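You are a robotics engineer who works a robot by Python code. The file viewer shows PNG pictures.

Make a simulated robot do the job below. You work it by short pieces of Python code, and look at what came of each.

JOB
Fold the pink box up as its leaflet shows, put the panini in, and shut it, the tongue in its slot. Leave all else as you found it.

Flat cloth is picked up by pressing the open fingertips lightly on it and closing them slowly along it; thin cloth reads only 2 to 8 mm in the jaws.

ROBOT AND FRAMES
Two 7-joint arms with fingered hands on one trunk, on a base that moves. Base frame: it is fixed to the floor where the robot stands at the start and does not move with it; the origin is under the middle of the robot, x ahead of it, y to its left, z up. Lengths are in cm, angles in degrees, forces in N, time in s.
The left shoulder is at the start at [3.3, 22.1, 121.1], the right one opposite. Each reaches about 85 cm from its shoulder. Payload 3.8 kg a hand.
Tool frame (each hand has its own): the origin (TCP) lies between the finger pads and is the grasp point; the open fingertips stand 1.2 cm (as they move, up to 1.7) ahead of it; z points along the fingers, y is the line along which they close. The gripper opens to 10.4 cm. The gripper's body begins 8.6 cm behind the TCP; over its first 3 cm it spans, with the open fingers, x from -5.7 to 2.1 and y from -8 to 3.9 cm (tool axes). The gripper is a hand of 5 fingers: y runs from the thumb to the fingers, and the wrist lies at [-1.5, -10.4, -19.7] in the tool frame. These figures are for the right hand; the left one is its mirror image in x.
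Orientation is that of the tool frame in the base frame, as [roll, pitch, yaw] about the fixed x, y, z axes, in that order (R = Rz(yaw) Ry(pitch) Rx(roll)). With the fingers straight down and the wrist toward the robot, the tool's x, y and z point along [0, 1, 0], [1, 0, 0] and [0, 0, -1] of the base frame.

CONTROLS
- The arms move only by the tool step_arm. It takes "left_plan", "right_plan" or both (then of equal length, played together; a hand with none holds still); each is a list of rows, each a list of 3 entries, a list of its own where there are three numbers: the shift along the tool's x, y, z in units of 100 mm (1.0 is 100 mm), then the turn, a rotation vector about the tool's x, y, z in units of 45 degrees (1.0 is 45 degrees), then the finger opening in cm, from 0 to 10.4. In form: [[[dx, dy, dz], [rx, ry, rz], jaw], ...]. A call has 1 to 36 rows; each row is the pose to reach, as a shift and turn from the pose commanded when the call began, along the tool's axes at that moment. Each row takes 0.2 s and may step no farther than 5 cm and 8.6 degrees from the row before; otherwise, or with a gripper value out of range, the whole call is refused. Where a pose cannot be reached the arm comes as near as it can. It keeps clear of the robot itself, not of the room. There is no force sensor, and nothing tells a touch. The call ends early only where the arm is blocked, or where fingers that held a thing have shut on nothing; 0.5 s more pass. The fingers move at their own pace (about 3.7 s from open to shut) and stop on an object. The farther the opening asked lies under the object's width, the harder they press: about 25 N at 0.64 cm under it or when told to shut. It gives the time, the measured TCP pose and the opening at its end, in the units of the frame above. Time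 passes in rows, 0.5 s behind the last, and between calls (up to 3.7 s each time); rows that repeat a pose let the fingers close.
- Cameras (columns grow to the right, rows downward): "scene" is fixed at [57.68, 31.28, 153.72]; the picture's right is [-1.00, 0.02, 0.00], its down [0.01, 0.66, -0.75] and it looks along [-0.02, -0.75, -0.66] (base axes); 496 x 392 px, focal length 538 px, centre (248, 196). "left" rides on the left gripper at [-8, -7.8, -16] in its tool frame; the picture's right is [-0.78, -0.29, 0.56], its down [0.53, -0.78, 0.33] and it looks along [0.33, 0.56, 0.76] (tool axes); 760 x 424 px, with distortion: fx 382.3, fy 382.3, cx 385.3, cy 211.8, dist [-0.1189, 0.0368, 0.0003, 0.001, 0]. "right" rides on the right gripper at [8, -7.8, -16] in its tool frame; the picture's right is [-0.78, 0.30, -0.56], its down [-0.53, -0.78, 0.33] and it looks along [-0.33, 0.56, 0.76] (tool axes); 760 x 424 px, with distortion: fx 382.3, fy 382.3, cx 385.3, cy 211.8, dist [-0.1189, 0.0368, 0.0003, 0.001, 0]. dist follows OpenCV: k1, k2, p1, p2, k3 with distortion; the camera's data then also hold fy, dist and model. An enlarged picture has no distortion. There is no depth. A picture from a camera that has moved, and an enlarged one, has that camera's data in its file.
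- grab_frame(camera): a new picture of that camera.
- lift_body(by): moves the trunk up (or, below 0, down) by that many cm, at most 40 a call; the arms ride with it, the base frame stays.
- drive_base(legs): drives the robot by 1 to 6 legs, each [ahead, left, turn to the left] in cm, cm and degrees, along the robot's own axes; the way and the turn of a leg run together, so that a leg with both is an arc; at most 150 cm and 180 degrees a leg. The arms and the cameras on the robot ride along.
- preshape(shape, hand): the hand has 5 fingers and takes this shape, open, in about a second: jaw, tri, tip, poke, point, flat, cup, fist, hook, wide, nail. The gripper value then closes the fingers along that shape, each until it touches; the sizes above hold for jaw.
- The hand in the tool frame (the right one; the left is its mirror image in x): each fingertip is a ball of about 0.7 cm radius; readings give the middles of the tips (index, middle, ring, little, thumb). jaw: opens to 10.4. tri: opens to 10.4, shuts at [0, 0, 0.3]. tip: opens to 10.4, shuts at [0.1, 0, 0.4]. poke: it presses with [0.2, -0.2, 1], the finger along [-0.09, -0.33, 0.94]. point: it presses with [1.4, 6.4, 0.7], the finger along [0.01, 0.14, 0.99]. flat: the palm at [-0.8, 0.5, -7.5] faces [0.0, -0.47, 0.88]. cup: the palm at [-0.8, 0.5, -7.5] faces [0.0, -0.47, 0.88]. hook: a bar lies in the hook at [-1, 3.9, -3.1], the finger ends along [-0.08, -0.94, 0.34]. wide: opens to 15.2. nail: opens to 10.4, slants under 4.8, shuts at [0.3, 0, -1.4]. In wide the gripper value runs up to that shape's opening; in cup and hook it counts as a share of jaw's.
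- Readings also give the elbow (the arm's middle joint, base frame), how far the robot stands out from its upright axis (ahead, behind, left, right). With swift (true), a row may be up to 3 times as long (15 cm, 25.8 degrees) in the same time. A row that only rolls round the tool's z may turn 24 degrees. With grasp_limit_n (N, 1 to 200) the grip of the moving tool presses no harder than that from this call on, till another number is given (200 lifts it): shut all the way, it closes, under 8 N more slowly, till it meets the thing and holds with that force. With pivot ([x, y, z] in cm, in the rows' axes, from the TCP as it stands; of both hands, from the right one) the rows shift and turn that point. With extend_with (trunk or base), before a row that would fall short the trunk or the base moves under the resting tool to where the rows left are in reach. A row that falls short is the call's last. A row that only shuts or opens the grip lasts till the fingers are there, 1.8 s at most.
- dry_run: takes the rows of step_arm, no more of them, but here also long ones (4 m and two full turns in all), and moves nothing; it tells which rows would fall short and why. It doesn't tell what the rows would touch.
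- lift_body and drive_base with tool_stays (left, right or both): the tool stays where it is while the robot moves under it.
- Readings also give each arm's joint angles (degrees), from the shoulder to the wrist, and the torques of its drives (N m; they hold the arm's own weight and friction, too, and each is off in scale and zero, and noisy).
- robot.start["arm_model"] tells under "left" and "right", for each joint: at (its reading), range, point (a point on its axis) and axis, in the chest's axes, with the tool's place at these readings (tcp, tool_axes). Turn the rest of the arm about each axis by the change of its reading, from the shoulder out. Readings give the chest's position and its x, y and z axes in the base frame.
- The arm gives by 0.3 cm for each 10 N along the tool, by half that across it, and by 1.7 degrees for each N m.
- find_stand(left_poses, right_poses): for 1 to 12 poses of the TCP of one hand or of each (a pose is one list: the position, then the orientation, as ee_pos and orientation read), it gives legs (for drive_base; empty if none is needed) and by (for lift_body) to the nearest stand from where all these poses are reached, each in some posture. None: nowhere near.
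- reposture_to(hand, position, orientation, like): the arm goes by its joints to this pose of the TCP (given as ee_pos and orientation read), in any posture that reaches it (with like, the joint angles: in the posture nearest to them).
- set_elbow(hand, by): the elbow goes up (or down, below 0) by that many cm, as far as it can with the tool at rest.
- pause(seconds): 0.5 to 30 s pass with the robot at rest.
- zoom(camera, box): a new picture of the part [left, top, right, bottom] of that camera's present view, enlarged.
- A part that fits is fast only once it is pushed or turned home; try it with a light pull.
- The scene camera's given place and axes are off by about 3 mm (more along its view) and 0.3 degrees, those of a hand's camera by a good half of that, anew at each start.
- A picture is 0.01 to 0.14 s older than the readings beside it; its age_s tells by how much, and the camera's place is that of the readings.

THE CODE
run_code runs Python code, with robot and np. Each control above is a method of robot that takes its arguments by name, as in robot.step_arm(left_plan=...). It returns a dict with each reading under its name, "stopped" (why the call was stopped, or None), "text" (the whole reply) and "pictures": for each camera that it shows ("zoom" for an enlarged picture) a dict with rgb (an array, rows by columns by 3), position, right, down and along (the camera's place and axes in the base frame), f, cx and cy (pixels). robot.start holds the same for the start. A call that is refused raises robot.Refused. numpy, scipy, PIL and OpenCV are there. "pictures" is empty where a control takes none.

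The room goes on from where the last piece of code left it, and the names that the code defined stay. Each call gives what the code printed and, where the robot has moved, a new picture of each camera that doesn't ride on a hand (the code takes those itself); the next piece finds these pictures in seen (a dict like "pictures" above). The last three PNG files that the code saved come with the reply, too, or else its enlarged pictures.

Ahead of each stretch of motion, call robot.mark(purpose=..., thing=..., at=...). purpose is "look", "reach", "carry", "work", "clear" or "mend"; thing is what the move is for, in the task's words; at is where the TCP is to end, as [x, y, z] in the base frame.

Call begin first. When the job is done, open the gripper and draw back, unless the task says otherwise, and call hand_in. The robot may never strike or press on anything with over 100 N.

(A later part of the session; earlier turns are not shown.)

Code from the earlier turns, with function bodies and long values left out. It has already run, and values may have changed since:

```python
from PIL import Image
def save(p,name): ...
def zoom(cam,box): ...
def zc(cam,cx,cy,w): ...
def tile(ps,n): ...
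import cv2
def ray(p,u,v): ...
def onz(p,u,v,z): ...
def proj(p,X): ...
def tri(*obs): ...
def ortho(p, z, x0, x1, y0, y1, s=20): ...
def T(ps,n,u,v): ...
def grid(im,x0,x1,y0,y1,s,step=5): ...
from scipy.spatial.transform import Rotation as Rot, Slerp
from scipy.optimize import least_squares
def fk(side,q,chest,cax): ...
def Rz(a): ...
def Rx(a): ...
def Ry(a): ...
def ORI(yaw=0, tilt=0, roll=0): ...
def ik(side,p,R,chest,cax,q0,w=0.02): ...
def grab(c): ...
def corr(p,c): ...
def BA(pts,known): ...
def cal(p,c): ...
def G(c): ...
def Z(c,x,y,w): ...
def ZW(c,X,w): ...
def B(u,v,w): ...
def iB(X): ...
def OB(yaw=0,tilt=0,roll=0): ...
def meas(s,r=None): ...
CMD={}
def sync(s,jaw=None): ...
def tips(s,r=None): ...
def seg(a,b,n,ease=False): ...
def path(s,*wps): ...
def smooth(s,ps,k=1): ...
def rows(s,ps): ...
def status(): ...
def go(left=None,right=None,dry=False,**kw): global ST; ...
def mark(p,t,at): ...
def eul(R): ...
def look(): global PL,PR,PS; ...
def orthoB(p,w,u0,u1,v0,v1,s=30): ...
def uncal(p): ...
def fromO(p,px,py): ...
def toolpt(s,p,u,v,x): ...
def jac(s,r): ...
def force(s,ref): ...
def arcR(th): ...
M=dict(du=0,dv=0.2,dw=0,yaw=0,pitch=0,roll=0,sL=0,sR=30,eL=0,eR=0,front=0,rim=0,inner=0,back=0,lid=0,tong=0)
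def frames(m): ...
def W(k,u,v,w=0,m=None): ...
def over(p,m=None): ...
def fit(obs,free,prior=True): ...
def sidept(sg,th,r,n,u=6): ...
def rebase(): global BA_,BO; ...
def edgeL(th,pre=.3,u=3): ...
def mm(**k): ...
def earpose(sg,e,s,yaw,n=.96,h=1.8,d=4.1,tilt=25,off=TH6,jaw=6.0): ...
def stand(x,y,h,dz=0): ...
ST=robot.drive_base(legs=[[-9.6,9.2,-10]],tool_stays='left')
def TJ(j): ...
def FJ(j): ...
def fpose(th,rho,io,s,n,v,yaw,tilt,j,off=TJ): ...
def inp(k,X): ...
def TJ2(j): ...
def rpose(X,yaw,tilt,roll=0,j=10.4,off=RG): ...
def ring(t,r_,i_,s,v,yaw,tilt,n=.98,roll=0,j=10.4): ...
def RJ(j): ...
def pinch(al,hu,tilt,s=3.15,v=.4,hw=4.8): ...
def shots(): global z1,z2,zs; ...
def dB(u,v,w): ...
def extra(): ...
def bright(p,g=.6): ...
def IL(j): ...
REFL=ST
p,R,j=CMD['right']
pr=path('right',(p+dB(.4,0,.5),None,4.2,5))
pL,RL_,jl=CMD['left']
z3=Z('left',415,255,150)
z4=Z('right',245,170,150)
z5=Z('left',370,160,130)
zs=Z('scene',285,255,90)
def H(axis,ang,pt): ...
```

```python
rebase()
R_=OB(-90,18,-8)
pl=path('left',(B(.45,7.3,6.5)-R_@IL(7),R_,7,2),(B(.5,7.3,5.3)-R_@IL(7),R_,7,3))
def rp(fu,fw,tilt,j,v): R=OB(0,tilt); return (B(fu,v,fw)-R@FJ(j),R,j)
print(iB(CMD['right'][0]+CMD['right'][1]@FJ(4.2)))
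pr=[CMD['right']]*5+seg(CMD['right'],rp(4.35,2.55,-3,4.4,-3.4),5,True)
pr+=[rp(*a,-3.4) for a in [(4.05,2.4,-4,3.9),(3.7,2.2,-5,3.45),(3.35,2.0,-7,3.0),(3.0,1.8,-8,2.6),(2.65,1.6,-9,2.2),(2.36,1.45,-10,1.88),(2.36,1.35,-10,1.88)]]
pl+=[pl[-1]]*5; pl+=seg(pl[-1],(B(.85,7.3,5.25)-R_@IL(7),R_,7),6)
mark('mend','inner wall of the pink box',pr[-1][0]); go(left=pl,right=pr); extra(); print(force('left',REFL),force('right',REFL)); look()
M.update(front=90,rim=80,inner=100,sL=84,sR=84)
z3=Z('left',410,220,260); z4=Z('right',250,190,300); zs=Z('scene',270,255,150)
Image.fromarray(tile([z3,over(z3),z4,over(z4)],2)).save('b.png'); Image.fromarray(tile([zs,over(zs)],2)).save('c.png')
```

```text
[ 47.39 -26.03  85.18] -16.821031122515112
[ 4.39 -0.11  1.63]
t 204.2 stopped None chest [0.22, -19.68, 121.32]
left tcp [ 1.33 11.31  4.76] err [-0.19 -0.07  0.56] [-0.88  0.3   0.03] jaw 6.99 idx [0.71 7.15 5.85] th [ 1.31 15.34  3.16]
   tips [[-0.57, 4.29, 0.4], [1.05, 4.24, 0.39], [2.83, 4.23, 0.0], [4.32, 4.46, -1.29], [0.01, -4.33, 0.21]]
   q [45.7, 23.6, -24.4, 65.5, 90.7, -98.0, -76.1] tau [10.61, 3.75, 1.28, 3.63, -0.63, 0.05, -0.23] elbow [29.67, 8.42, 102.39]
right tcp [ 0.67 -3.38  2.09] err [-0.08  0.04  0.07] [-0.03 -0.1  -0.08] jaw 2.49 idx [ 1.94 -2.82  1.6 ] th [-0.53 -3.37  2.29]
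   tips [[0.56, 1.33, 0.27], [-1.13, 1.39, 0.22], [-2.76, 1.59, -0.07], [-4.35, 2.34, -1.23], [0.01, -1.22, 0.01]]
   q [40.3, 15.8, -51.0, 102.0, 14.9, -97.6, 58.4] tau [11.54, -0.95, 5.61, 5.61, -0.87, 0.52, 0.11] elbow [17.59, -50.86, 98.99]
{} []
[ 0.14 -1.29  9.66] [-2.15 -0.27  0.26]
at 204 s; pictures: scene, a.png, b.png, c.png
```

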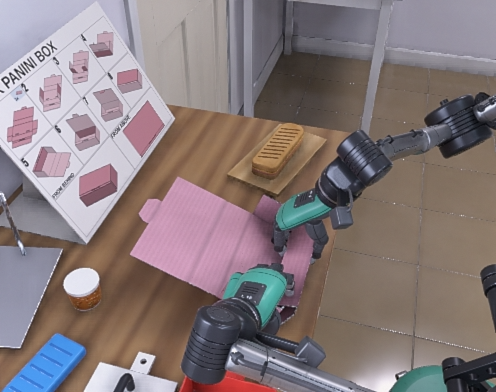

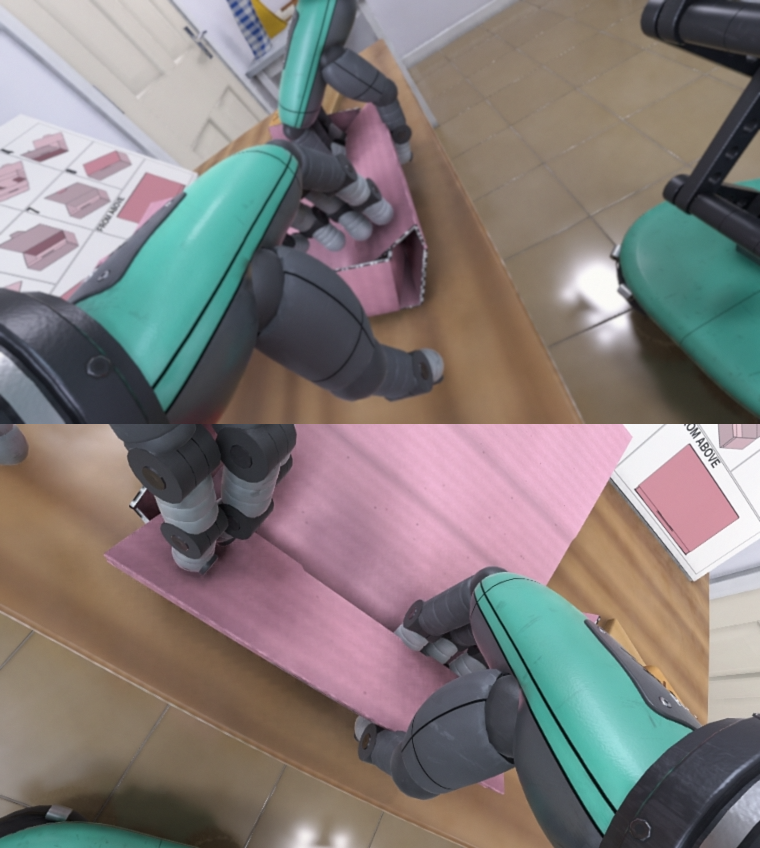

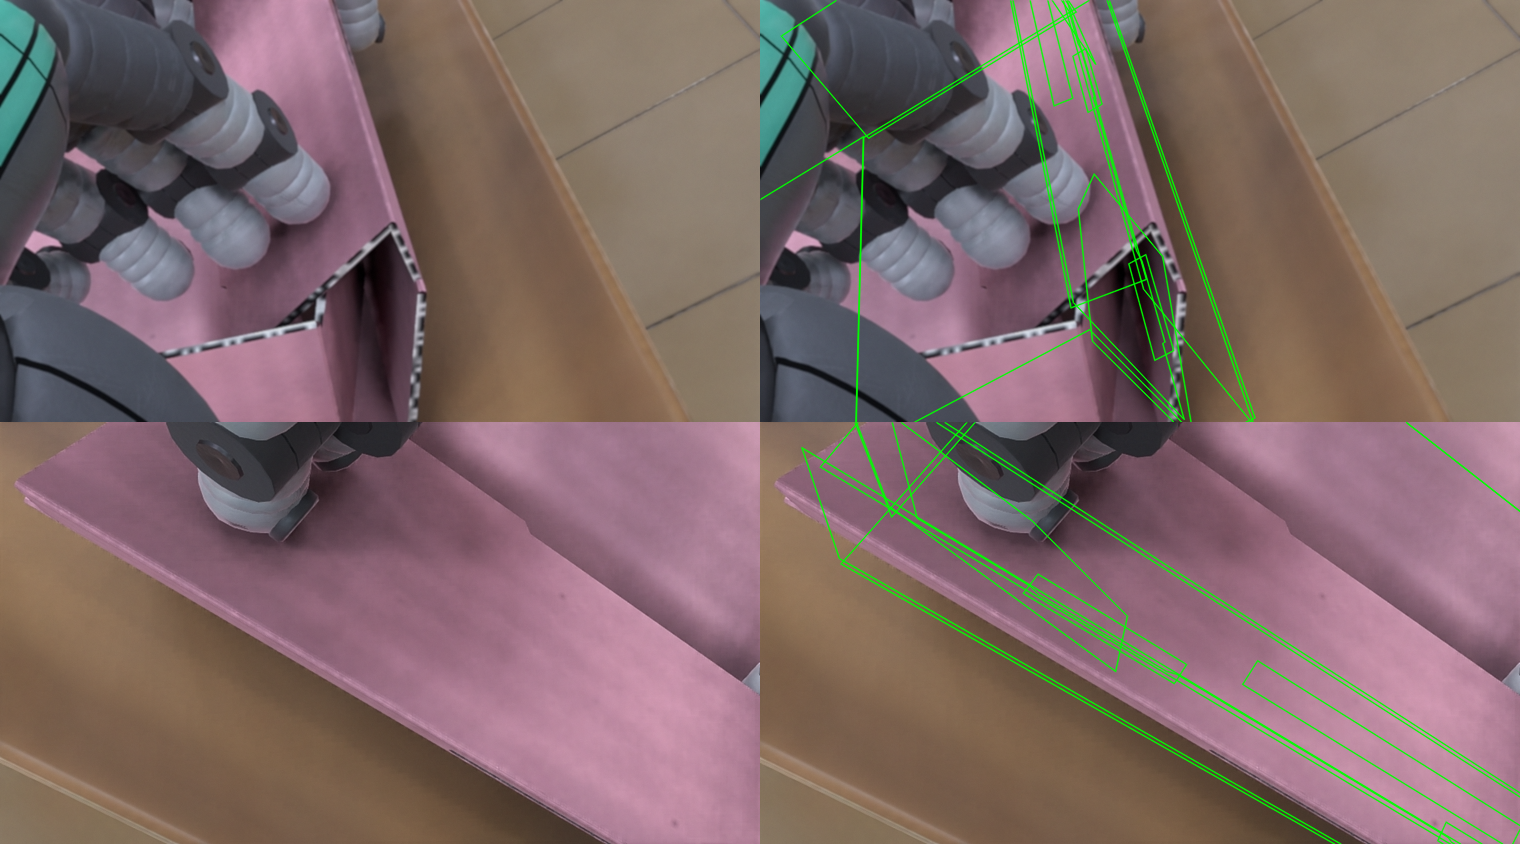

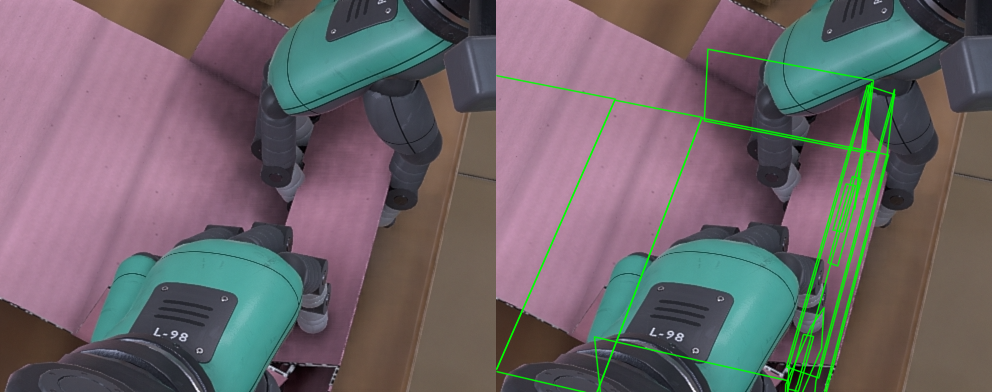

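```python
zs2=Z('scene',230,250,230); z3b=Z('left',360,210,400); z4b=Z('right',500,290,330)
M.update(front=80,rim=40,inner=100,sL=76,sR=80,pitch=-15)
fit([('lid',(25.08,9.77),PS,(130.5,255)),('lid',(25.08,-9.77),PS,(177,177)),('front',(0,9.72,-.09),PL,(423,304)),
('rim',(-6.35,9.43,-.09),z3,(392,229)),('front',(-4.85,9.72,-.09),z3,(422,290)),('rim',(-6.35,9.43,-.18),z4,(16,483-422)),
('inner',(-11.05,3.6,-.18),z4,(528,532-422)),('sL',(1.27,14.53,-.09),z3,(318,324)),('sL',(1.27,14.53,-.09),PR,(131,504-424)),('sR',(10.25,-9.62),zs,(193,59)),
('sR',(10.25,-14.53),PS,(263,195)),('sR',(10.25,-14.53),PR,(597,614-424)),('rim',(-6.35,-9.43,-.18),PR,(504,793-424)),('rim',(-6.35,-9.43,-.18),PL,(372,103)),('rim',(-6.35,9.43,-.18),zs,(338,364))],['du','dv','dw','yaw','pitch','roll','sL','sR','front','rim','inner','back'])
print([inp('inner',x) for x in tips('right')]); print([inp('base',x) for x in tips('right')]); print([inp('inner',x) for x in tips('left')])
Image.fromarray(tile([z3b,over(z3b),z4b,over(z4b)],2)).save('a.png'); Image.fromarray(cv2.resize(tile([zs2,over(zs2)],2),None,fx=1.5,fy=1.5)).save('b.png')
```

```text
{'du': 1.99, 'dv': -0.15, 'dw': -0.01, 'yaw': -0.15, 'pitch': -22.91, 'roll': 0.62, 'sL': 83.11, 'sR': 82.88, 'front': 80.45, 'rim': 36.45, 'inner': 109.6, 'back': -2.17} res [0.17 0.03 0.17 0.14 0.17 0.22 0.09 0.1  0.18 0.33 0.1  0.01 0.34 0.65 0.01]
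[array([-10.1 ,  -2.66,   2.5 ]), array([-10.13,  -4.35,   2.42]), array([-10.25,  -5.97,   2.08]), array([-10.69,  -7.56,   0.76]), array([-7.56, -3.19,  2.84])]
[array([ 0.58, -2.66,  1.53]), array([ 0.66, -4.35,  1.56]), array([ 0.99, -5.97,  1.71]), array([ 2.25, -7.56,  2.29]), array([-1.42, -3.19,  3.14])]
[array([-7.33,  7.36, -0.83]), array([-8.89,  7.33, -1.27]), array([-10.5 ,   7.38,  -2.11]), array([-11.59,   7.52,  -3.77]), array([-9.  , 15.52,  1.47])]
at 204 s; pictures: a.png, b.png
```

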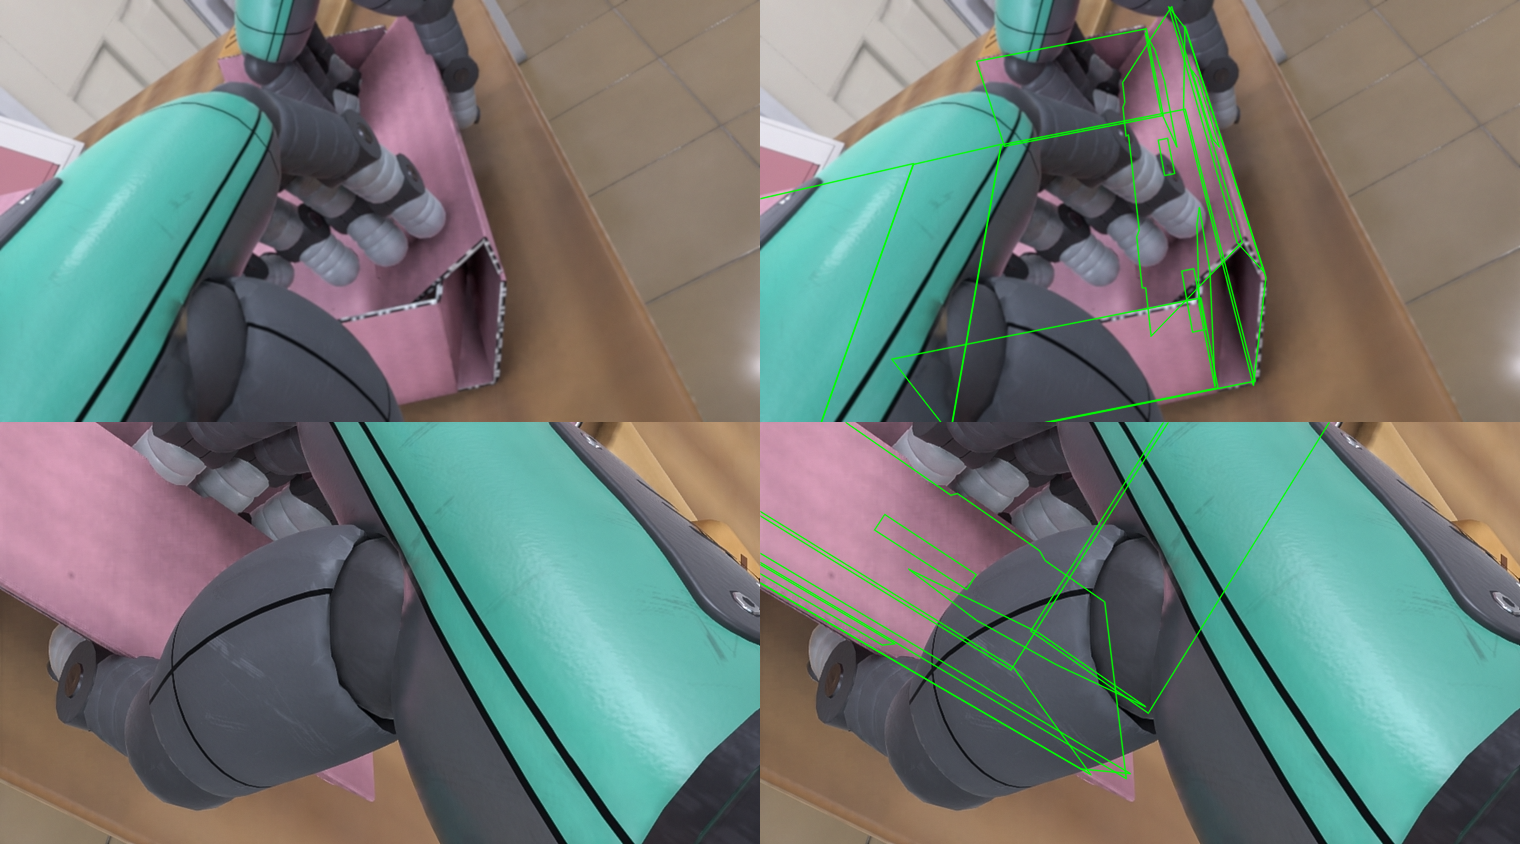

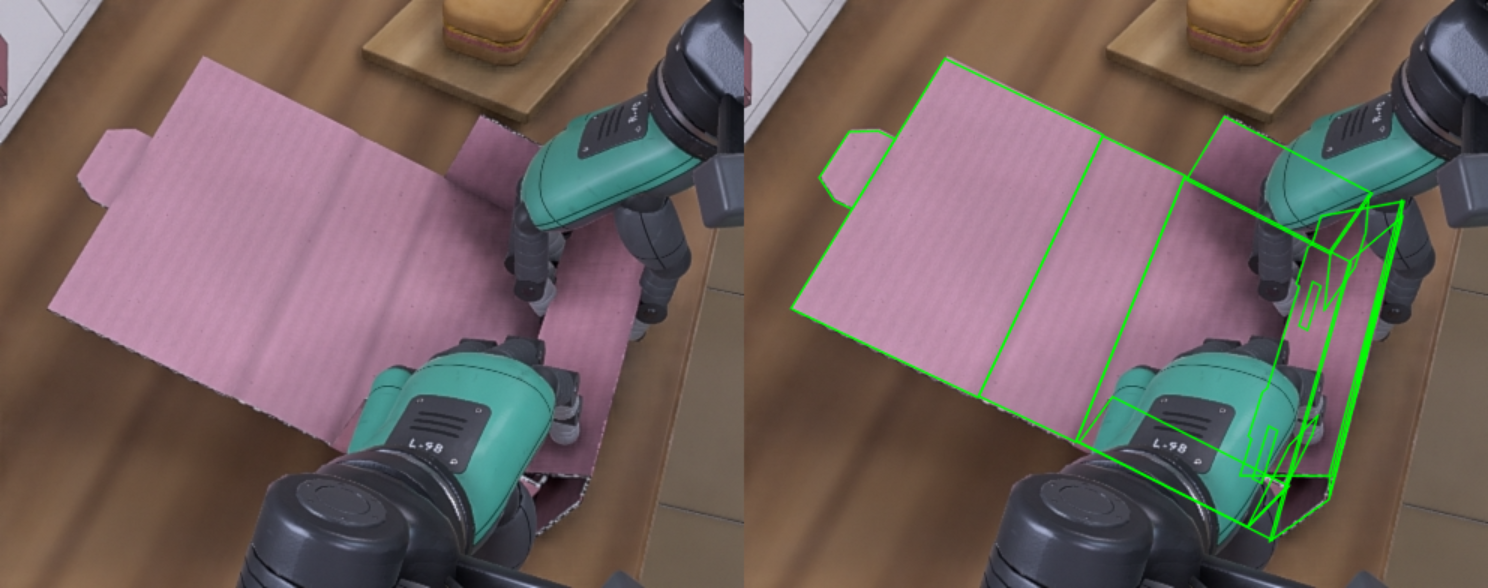

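```python
RR=CMD['right'][1]; RLc=CMD['left'][1]
pl=[];pr=[]
for i in range(1,11):
    f=i/10; a=np.radians(23*f); j=1.88+(5.8-1.88)*f
    pl.append((B(2+(-1.15*np.cos(a)+5.85*np.sin(a)),7.3,1.15*np.sin(a)+5.85*np.cos(a)-.55)-RLc@IL(7),RLc,7))
    pr.append((B(2+(-2.8*np.cos(a)+2.2*np.sin(a)),-3.4,2.8*np.sin(a)+2.1*np.cos(a))-RR@TJ(j),RR,j))
mark('mend','pink box',pr[-1][0]); go(left=pl,right=pr); extra(); print(force('left',REFL),force('right',REFL)); look()
M.update(pitch=0,roll=0,dw=0,back=0,front=78,rim=60,inner=60)
z3=Z('left',390,220,330); z4=Z('right',250,210,360); zs=Z('scene',260,255,170)
Image.fromarray(tile([z3,over(z3),z4,over(z4)],2)).save('b.png'); Image.fromarray(tile([zs,over(zs)],2)).save('c.png')
```

```text
t 206.7 stopped None chest [0.26, -19.66, 121.32]
left tcp [ 3.85 11.3   4.7 ] err [-0.06 -0.12  0.47] [-0.66  0.33  0.21] jaw 6.84 idx [3.17 7.29 5.73] th [ 3.81 15.33  3.11]
   tips [[-0.65, 4.12, 0.4], [1.05, 4.24, 0.39], [2.83, 4.23, 0.0], [4.32, 4.46, -1.29], [0.01, -4.33, 0.21]]
   q [51.3, 20.6, -25.8, 55.9, 89.1, -98.4, -79.7] tau [11.86, 2.48, 1.44, 3.46, -0.2, 0.04, -0.23] elbow [31.05, 6.69, 103.98]
right tcp [ 4.07 -3.29  2.71] err [0.12 0.07 0.03] [-0.12 -0.07 -0.08] jaw 5.71 idx [ 7.52 -2.66  1.76] th [ 0.26 -3.28  3.04]
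   tips [[0.64, 3.56, 0.34], [-1.12, 3.59, 0.42], [-2.8, 3.68, -0.06], [-4.35, 3.77, -1.18], [0.01, -3.81, 0.33]]
   q [43.9, 13.8, -49.4, 95.3, 16.3, -95.5, 55.3] tau [12.12, -1.08, 5.37, 5.75, -0.63, 0.42, 0.01] elbow [19.34, -50.27, 99.9]
{} []
[ 0.5  -0.38  7.83] [-0.83  0.05 -0.74]
at 207 s; pictures: scene, a.png, b.png, c.png
```

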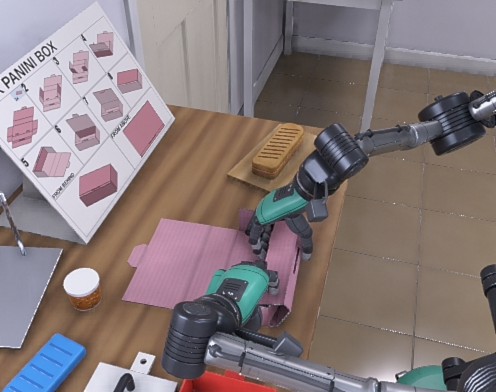

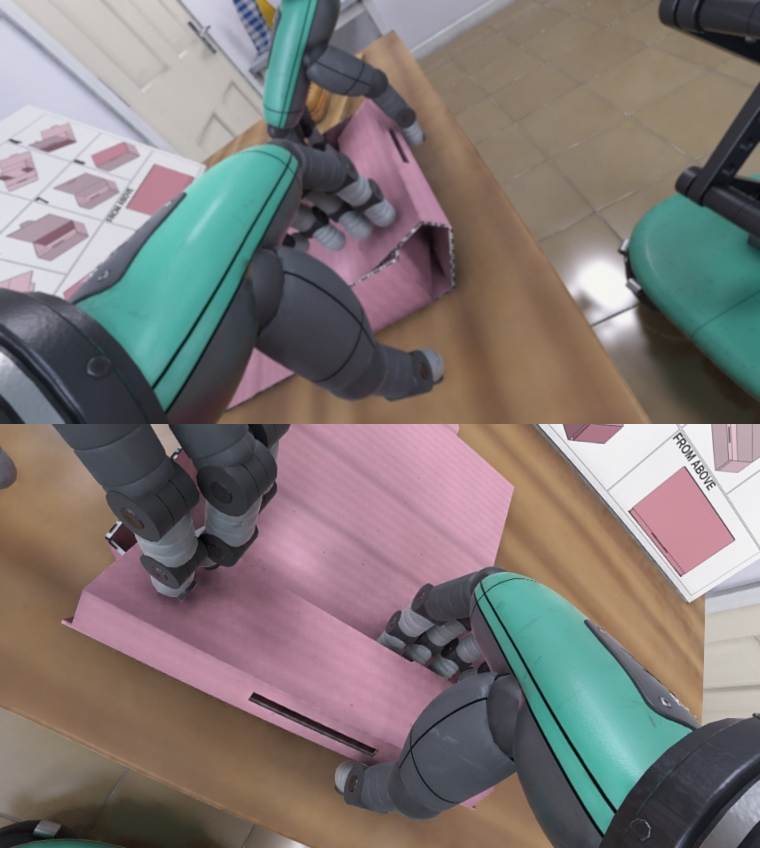

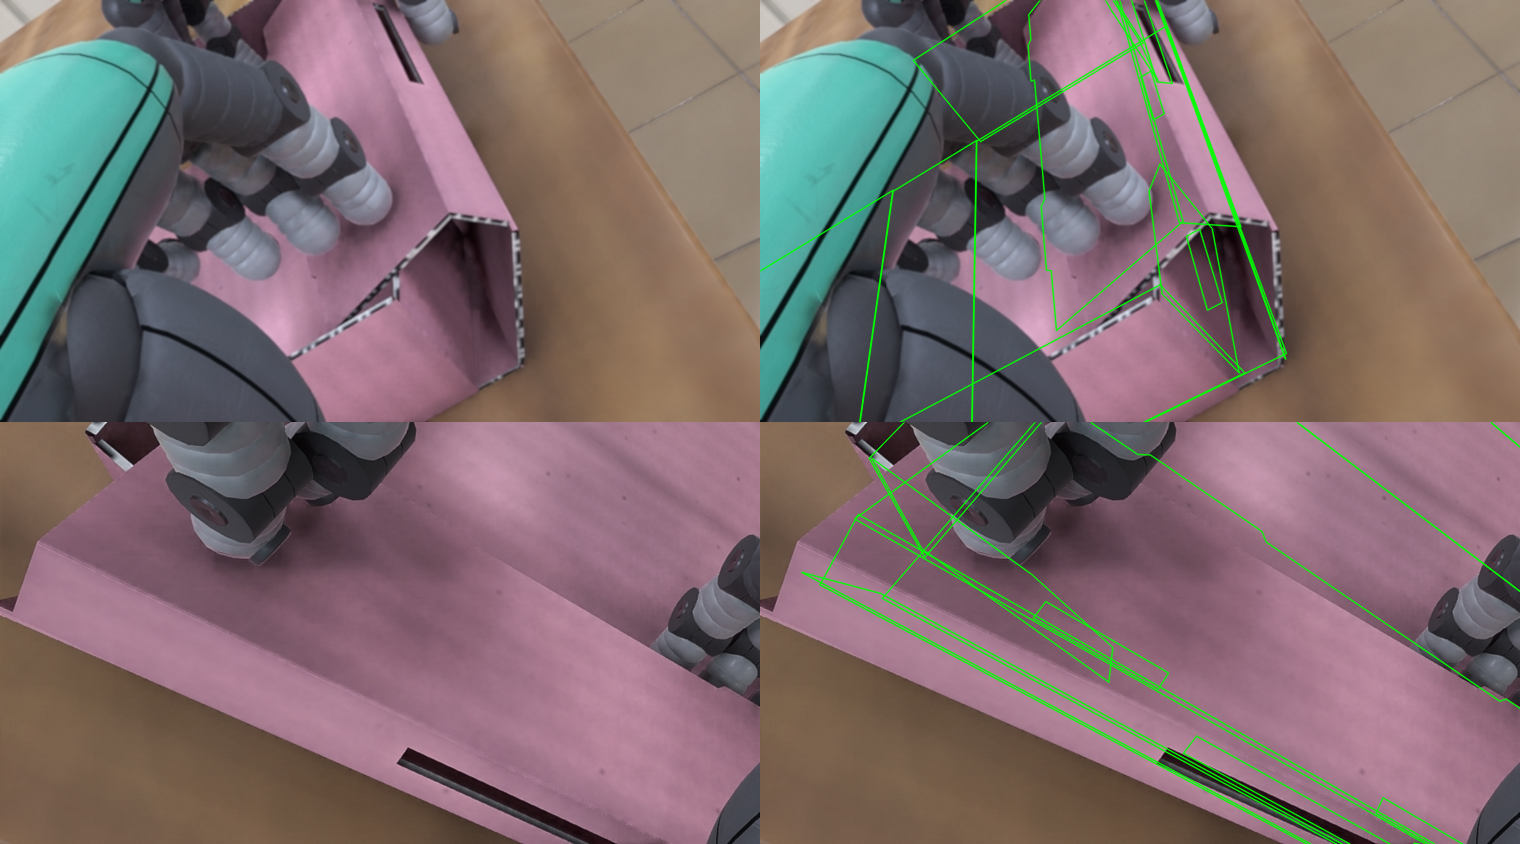

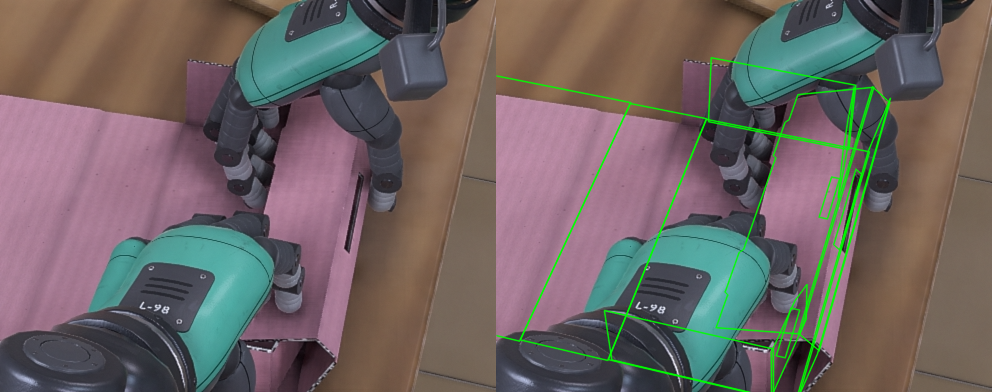

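```python
fit([('lid',(25.08,9.77),PS,(122,298)),('lid',(25.08,-9.77),PS,(161.5,218.5)),('lid',(25.08,-9.77),PR,(514,488-424)),('front',(0,9.72,-.09),z3,(521,365)),
('rim',(-6.35,9.43,-.09),z3,(451,217)),('front',(-4.85,9.72,-.09),z3,(517,230)),('rim',(-6.35,9.43,-.18),z4,(38,543-422)),('rim',(-4.85,9.43,-.18),z4,(13,612-422)),
('sL',(1.27,14.53,-.09),z3,(394,298)),('sL',(1.27,14.53,-.09),z4,(90,431-422)),('rim',(-5.35,2.9,-.18),z4,(397,763-422)),('rim',(-5.35,2.9,-.18),z3,(424,83)),
('sR',(10.25,-14.53),zs,(187,62)),('sL',(1.27,14.53,-.09),zs,(276,350)),('front',(-4.85,-9.72,-.18),PR,(475,808-424)),('inner',(-11.25,-3.8,-.18),z4,(724,686-422)),('inner',(-11.25,-3.8,-.18),zs,(271,163)),('rim',(-6.35,9.43,-.18),zs,(317,340))],['du','dv','yaw','sL','sR','front','rim','inner'])
rebase()
print([inp('inner',x) for x in tips('right')]); print(iB(tips('right'))); print([inp('inner',x) for x in tips('left')]); print(iB(tips('left')))
print([iB(W('inner',-s,0)) for s in (6.35,11.05)])
Image.fromarray(tile([over(z3),over(z4)],1)).save('a.png'); Image.fromarray(over(zs)).save('b.png')
```

```text
{'du': 2.83, 'dv': 0.16, 'yaw': 3.43, 'sL': 85.0, 'sR': 81.5, 'front': 67.76, 'rim': 64.71, 'inner': 68.14} res [0.36 0.07 0.09 0.16 0.01 0.07 0.1  0.08 0.01 0.17 0.12 0.04 0.09 0.25 0.09 0.11 0.12 0.04]
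[ 50.15 -26.69  85.18] -13.39213384779499
[array([-12.66,  -3.1 ,   1.54]), array([-12.6 ,  -4.86,   1.65]), array([-12.5 ,  -6.54,   1.19]), array([-12.29,  -8.11,   0.1 ]), array([-5.39, -3.28,  2.9 ])]
[[ 4.51 -3.1   1.76]
 [ 4.42 -4.86  1.68]
 [ 4.49 -6.54  2.14]
 [ 4.67 -8.11  3.23]
 [-2.77 -3.28  3.04]]
[array([-7.75,  7.1 , -0.86]), array([-9.38,  6.82, -1.28]), array([-11.03,   6.77,  -2.04]), array([-12.21,   6.8 ,  -3.64]), array([-9.73, 15.08,  1.2 ])]
[[ 0.76  7.1   5.73]
 [ 2.43  6.82  5.55]
 [ 4.25  6.77  5.68]
 [ 5.91  6.8   6.76]
 [ 1.88 15.08  3.11]]
[array([-0.85, -0.  ,  5.42]), array([3.54, 0.  , 3.77])]
at 207 s; pictures: a.png, b.png
```

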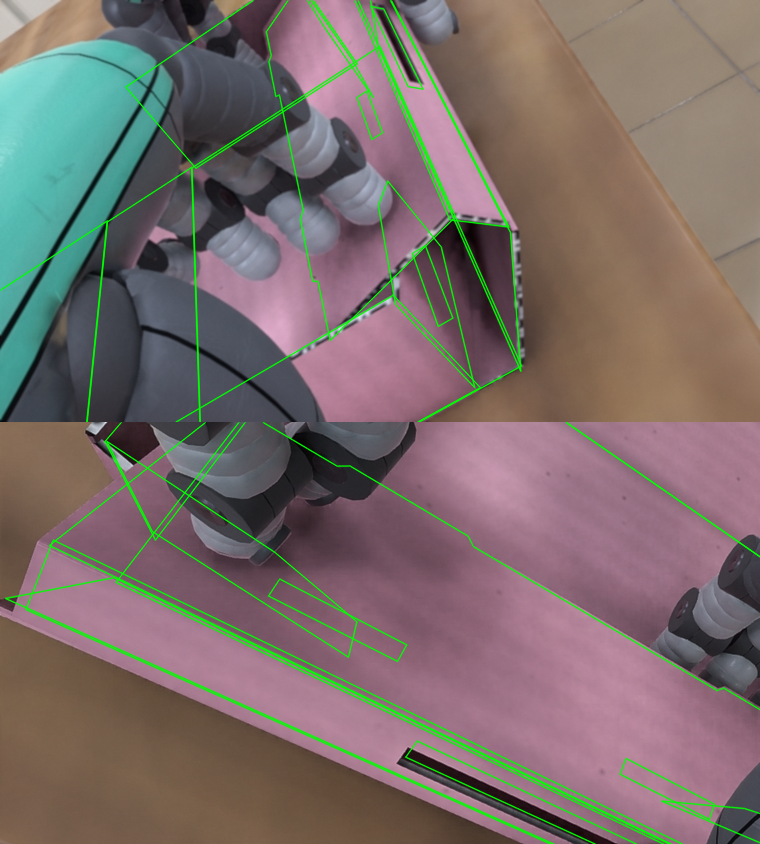

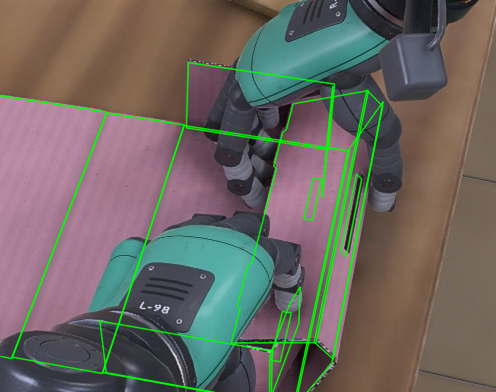

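```python
Rr=OB(0,-6); Rl=OB(-90,18,-8)
pr=path('right',(B(-2.65,-3.3,3.0)-Rr@TJ(7),Rr,7.0,3),(B(-.55,-3.3,3.0)-Rr@TJ(8.3),Rr,8.3,8))
pl=[CMD['left']]*3+seg(CMD['left'],(B(3.45,7.15,5.45)-Rl@IL(7),Rl,7),8)
mark('mend','front wall of the pink box',pr[-1][0]); go(left=pl,right=pr); extra(); print(force('left',REFL),force('right',REFL)); look()
M.update(front=97,rim=70,inner=25)
def shots(cl=(390,230,330),cr=(280,210,420),cs=(255,255,170)):
    global z3,z4,zs
    z3=Z('left',*cl); z4=Z('right',*cr); zs=Z('scene',*cs)
    Image.fromarray(tile([z3,over(z3),z4,over(z4)],2)).save('b.png'); Image.fromarray(tile([zs,over(zs)],2)).save('c.png')
shots()
```

```text
t 210.1 stopped None chest [0.28, -19.67, 121.4]
left tcp [ 4.17 11.35  4.13] err [ 0.09  0.05 -0.27] [-0.06 -0.09 -0.12] jaw 6.96 idx [3.48 7.34 5.11] th [ 4.16 15.4   2.59]
   tips [[-0.63, 4.11, 0.4], [1.05, 4.24, 0.39], [2.83, 4.23, 0.0], [4.32, 4.46, -1.29], [0.01, -4.33, 0.21]]
   q [55.0, 18.6, -26.1, 48.6, 87.2, -96.2, -81.4] tau [15.81, 2.23, 3.42, 5.58, 1.18, 0.11, -0.1] elbow [32.35, 5.52, 105.18]
right tcp [ 4.52 -3.2   2.73] err [ 0.13  0.07 -0.05] [-0.17  0.14 -0.01] jaw 8.3 idx [ 9.25 -2.65  1.75] th [-0.44 -3.24  2.95]
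   tips [[0.55, 4.81, 0.47], [-1.06, 4.88, 0.42], [-2.77, 4.88, -0.02], [-4.34, 5.05, -1.54], [-0.04, -4.95, 0.31]]
   q [47.1, 13.7, -50.6, 90.2, 16.4, -88.8, 51.8] tau [13.25, -1.95, 5.73, 5.33, -0.59, 0.47, -0.03] elbow [20.27, -50.46, 101.03]
{} []
[ 0.01 -0.42 -0.56] [-0.79 -0.04 -1.67]
at 210 s; pictures: scene, a.png, b.png, c.png
```

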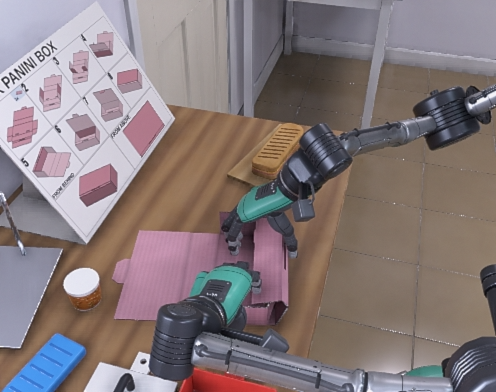

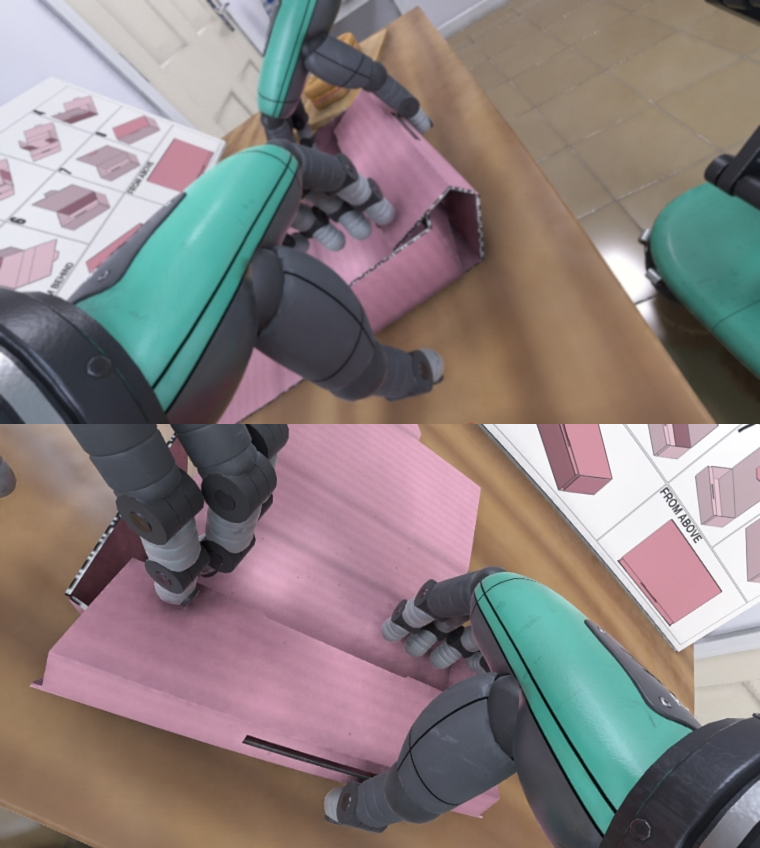

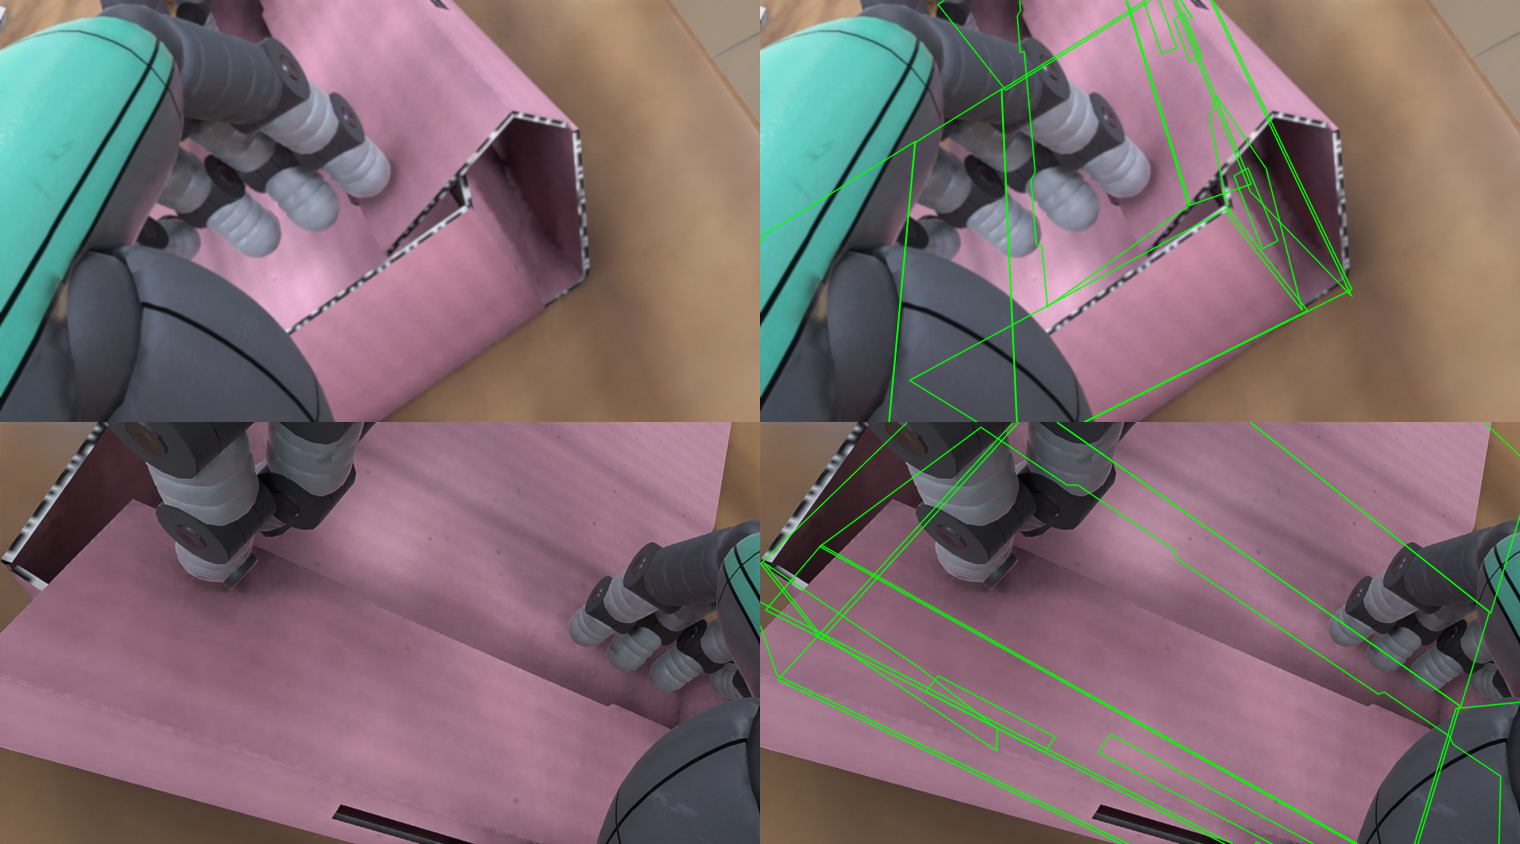

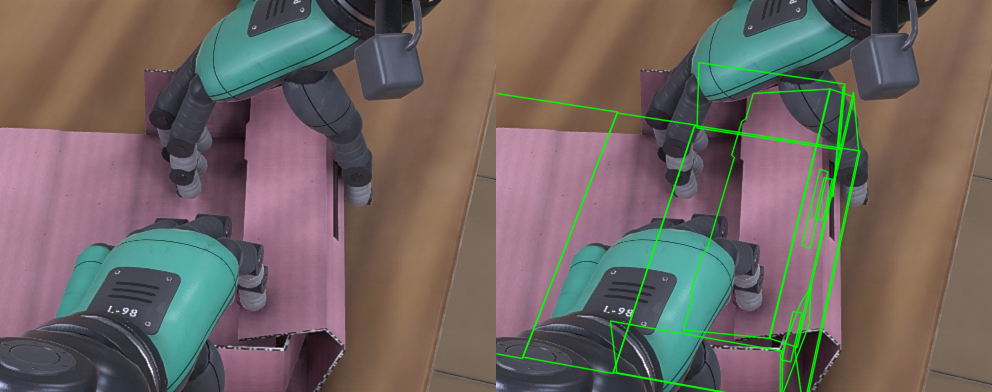

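```python
M.update(front=68,rim=62,inner=70,yaw=11,du=2)
fit([('lid',(25.08,9.77),PS,(114.5,318.5)),('lid',(25.08,-9.77),PS,(135.5,230.5)),('lid',(25.08,-9.77),PR,(481,488-424)),('front',(0,9.72,-.09),z3,(585,277)),
('rim',(-6.35,9.43,-.09),z3,(514,116)),('front',(-4.85,9.72,-.09),z3,(577,131)),('rim',(-6.35,9.43,-.18),PR,(49,652-424)),('front',(-4.85,9.72,-.18),PR,(30,685-424)),
('sL',(1.27,14.53,-.09),z3,(467,207)),('sL',(1.27,14.53,-.09),PR,(67,594-424)),('rim',(-5.35,2.9,-.18),z4,(331,818-422)),('inner',(-11.05,9.1,-.18),z4,(133,500-422)),
('sR',(10.25,-14.53),zs,(144,71)),('sL',(1.27,14.53,-.09),zs,(286,349)),('front',(-4.85,-9.72,-.18),PR,(482,818-424)),('inner',(-11.25,-3.8,-.18),z4,(613,705-422)),('rim',(-6.35,9.43,-.18),zs,(325,330))],['du','dv','yaw','sL','sR','front','rim','inner'])
rebase()
print(iB(tips('right'))); print([inp('inner',x) for x in tips('left')]); print(iB(tips('left')))
print([iB(W('inner',-s,0)) for s in (6.35,11.05)],iB(W('rim',-5.6,0,-.92)))
def two(side,th,fu,fw,j,roll):
    # thumb at th (box), index at u=fu,w=fw ; its v follows from the opening
    sg=1 if side=='right' else -1; I=np.array([.6*sg,j/2+.75,.37]); Tt=TJ(j)
    f=lambda x:(np.array(th)+ORI(x[0],x[1],roll)@(I-Tt))[[0,2]]-[fu,fw]
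    y,t=least_squares(f,[90*sg,10]).x; R=OB(y,t,roll)
    two.last=(round(y,1),round(t,1),(np.array(th)+ORI(y,t,roll)@(I-Tt)).round(2))
    return (B(*th)-R@Tt,R,j)
ra=two('right',(2.7,-12.6,3.2),-2.2,7.0,7.3,0); print(two.last)
rb=two('right',(2.7,-10.6,2.3),-2.0,5.8,7.3,0); print(two.last)
rc=two('right',(2.7,-10.5,2.3),1.0,5.4,7.3,0); print(two.last)
la=two('left',(3.0,10.6,2.3),2.9,5.0,6.3,-8); print(two.last)
lb=two('left',(3.0,10.5,2.3),4.7,3.5,6.3,-12); print(two.last)
lc=two('left',(3.0,10.5,2.3),2.3,1.65,6.3,-14); print(two.last)
p,R,j=CMD['right']
print(robot.dry_run(right_plan=rows('right',[(p+[0,0,5.5],R,j),ra,rb,rc,rc]),left_plan=rows('left',[CMD['left'],CMD['left'],la,lb,lc]))['text'])
```

```text
{'du': 1.79, 'dv': -0.33, 'yaw': 9.62, 'sL': 83.78, 'sR': 81.16, 'front': 68.98, 'rim': 62.17, 'inner': 68.23} res [0.2  0.56 0.17 0.19 0.06 0.08 0.12 0.14 0.06 0.05 0.07 0.09 0.05 0.06 0.11 0.13 0.15]
[ 51.81 -27.43  85.18] -3.7696360287916093
[[ 6.97 -3.53  1.75]
 [ 6.78 -5.13  1.8 ]
 [ 6.54 -6.83  2.24]
 [ 6.6  -8.42  3.74]
 [-2.68 -2.49  2.95]]
[array([-10.  ,   7.29,  -0.89]), array([-11.57,   6.81,  -1.26]), array([-13.23,   6.56,  -1.98]), array([-14.42,   6.39,  -3.56]), array([-12.74,  15.11,   0.82])]
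[[ 2.95  7.29  5.11]
 [ 4.56  6.81  4.94]
 [ 6.36  6.56  5.07]
 [ 8.01  6.39  6.16]
 [ 4.97 15.11  2.59]]
[array([-0.78,  0.  ,  5.48]), array([3.65, 0.  , 3.92])] [-1.87  0.    5.55]
(np.float64(123.4), np.float64(25.9), array([-2.2 , -6.26,  7.  ]))
(np.float64(121.0), np.float64(23.7), array([-2.  , -3.94,  5.8 ]))
(np.float64(97.7), np.float64(21.0), array([ 1.  , -2.36,  5.4 ]))
(np.float64(-86.1), np.float64(20.0), array([2.9, 3.2, 5. ]))
(np.float64(-72.9), np.float64(8.4), array([4.7 , 2.91, 3.5 ]))
(np.float64(-90.7), np.float64(-5.3), array([2.3 , 2.68, 1.65]))
right hand would fall short: row 2, 3 (row 2: the arm is stretched; short by 0.5 cm and 11.0 degrees; another posture of the arm reaches the last pose; with extend_with the robot looks for a place from which the rows are in reach)
left fingertips at the last pose, as now bent (base frame): [[54.2, -25.2, 86.7], [55.9, -25.3, 86.3], [57.6, -25.4, 86.3], [59.3, -25.9, 87.2], [55.5, -16.8, 87.5]]
right fingertips at the last pose, as now bent (base frame): [[52.7, -29.5, 90.7], [54.4, -29.3, 90.7], [56.1, -29.3, 91.1], [57.6, -29.6, 92.5], [53.9, -38.6, 87.3]]
at 210 s; pictures: scene
```

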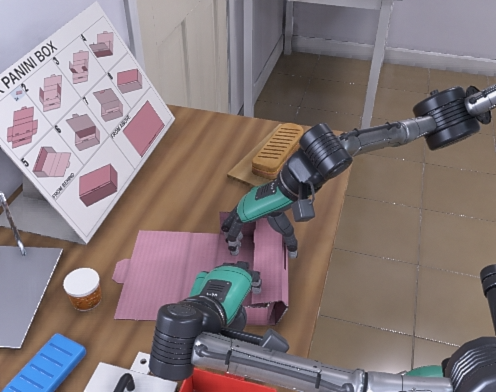

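```python
x,y,h=ST['robot x, y, heading']; dh=-4-h; d=Rz(-(h+dh/2))@np.array([9.5-x,-25.5-y,0])
mark('reach','pink box',CMD['right'][0])
ST=robot.drive_base(legs=[[float(d[0]),float(d[1]),float(dh)]],tool_stays='both'); status(); print(ST['robot x, y, heading']); sync('left'); sync('right'); REFL=ST
look(); shots()
```

```text
t 213.0 stopped None chest [9.0, -25.51, 121.43]
left tcp [ 4.39 11.09  4.18] err [ 0.18  0.02 -0.22] [-0.03  0.    0.18] jaw 6.95 idx [3.07 7.25 5.16] th [ 5.04 15.09  2.64]
   tips [[-0.63, 4.11, 0.4], [1.05, 4.24, 0.39], [2.83, 4.23, 0.0], [4.32, 4.46, -1.29], [0.01, -4.33, 0.21]]
   q [40.7, 26.3, -25.5, 75.2, 92.1, -97.3, -73.1] tau [13.27, 3.32, 3.97, 5.35, 1.2, 0.24, -0.04] elbow [33.34, 7.09, 101.08]
right tcp [ 2.45 -3.59  2.79] err [ 0.35 -0.25  0.01] [-0.02 -0.1  -0.11] jaw 8.31 idx [ 7.22 -3.85  1.83] th [-2.44 -2.79  2.99]
   tips [[0.55, 4.81, 0.47], [-1.06, 4.88, 0.42], [-2.77, 4.88, -0.02], [-4.34, 5.05, -1.54], [-0.04, -4.95, 0.31]]
   q [36.6, 19.0, -52.5, 111.3, 9.6, -100.7, 63.1] tau [10.5, -1.62, 5.34, 5.13, -0.61, 0.35, -0.04] elbow [27.78, -56.02, 97.92]
[9.68, -25.41, -4.0]
at 213 s; pictures: scene, a.png, b.png, c.png
```

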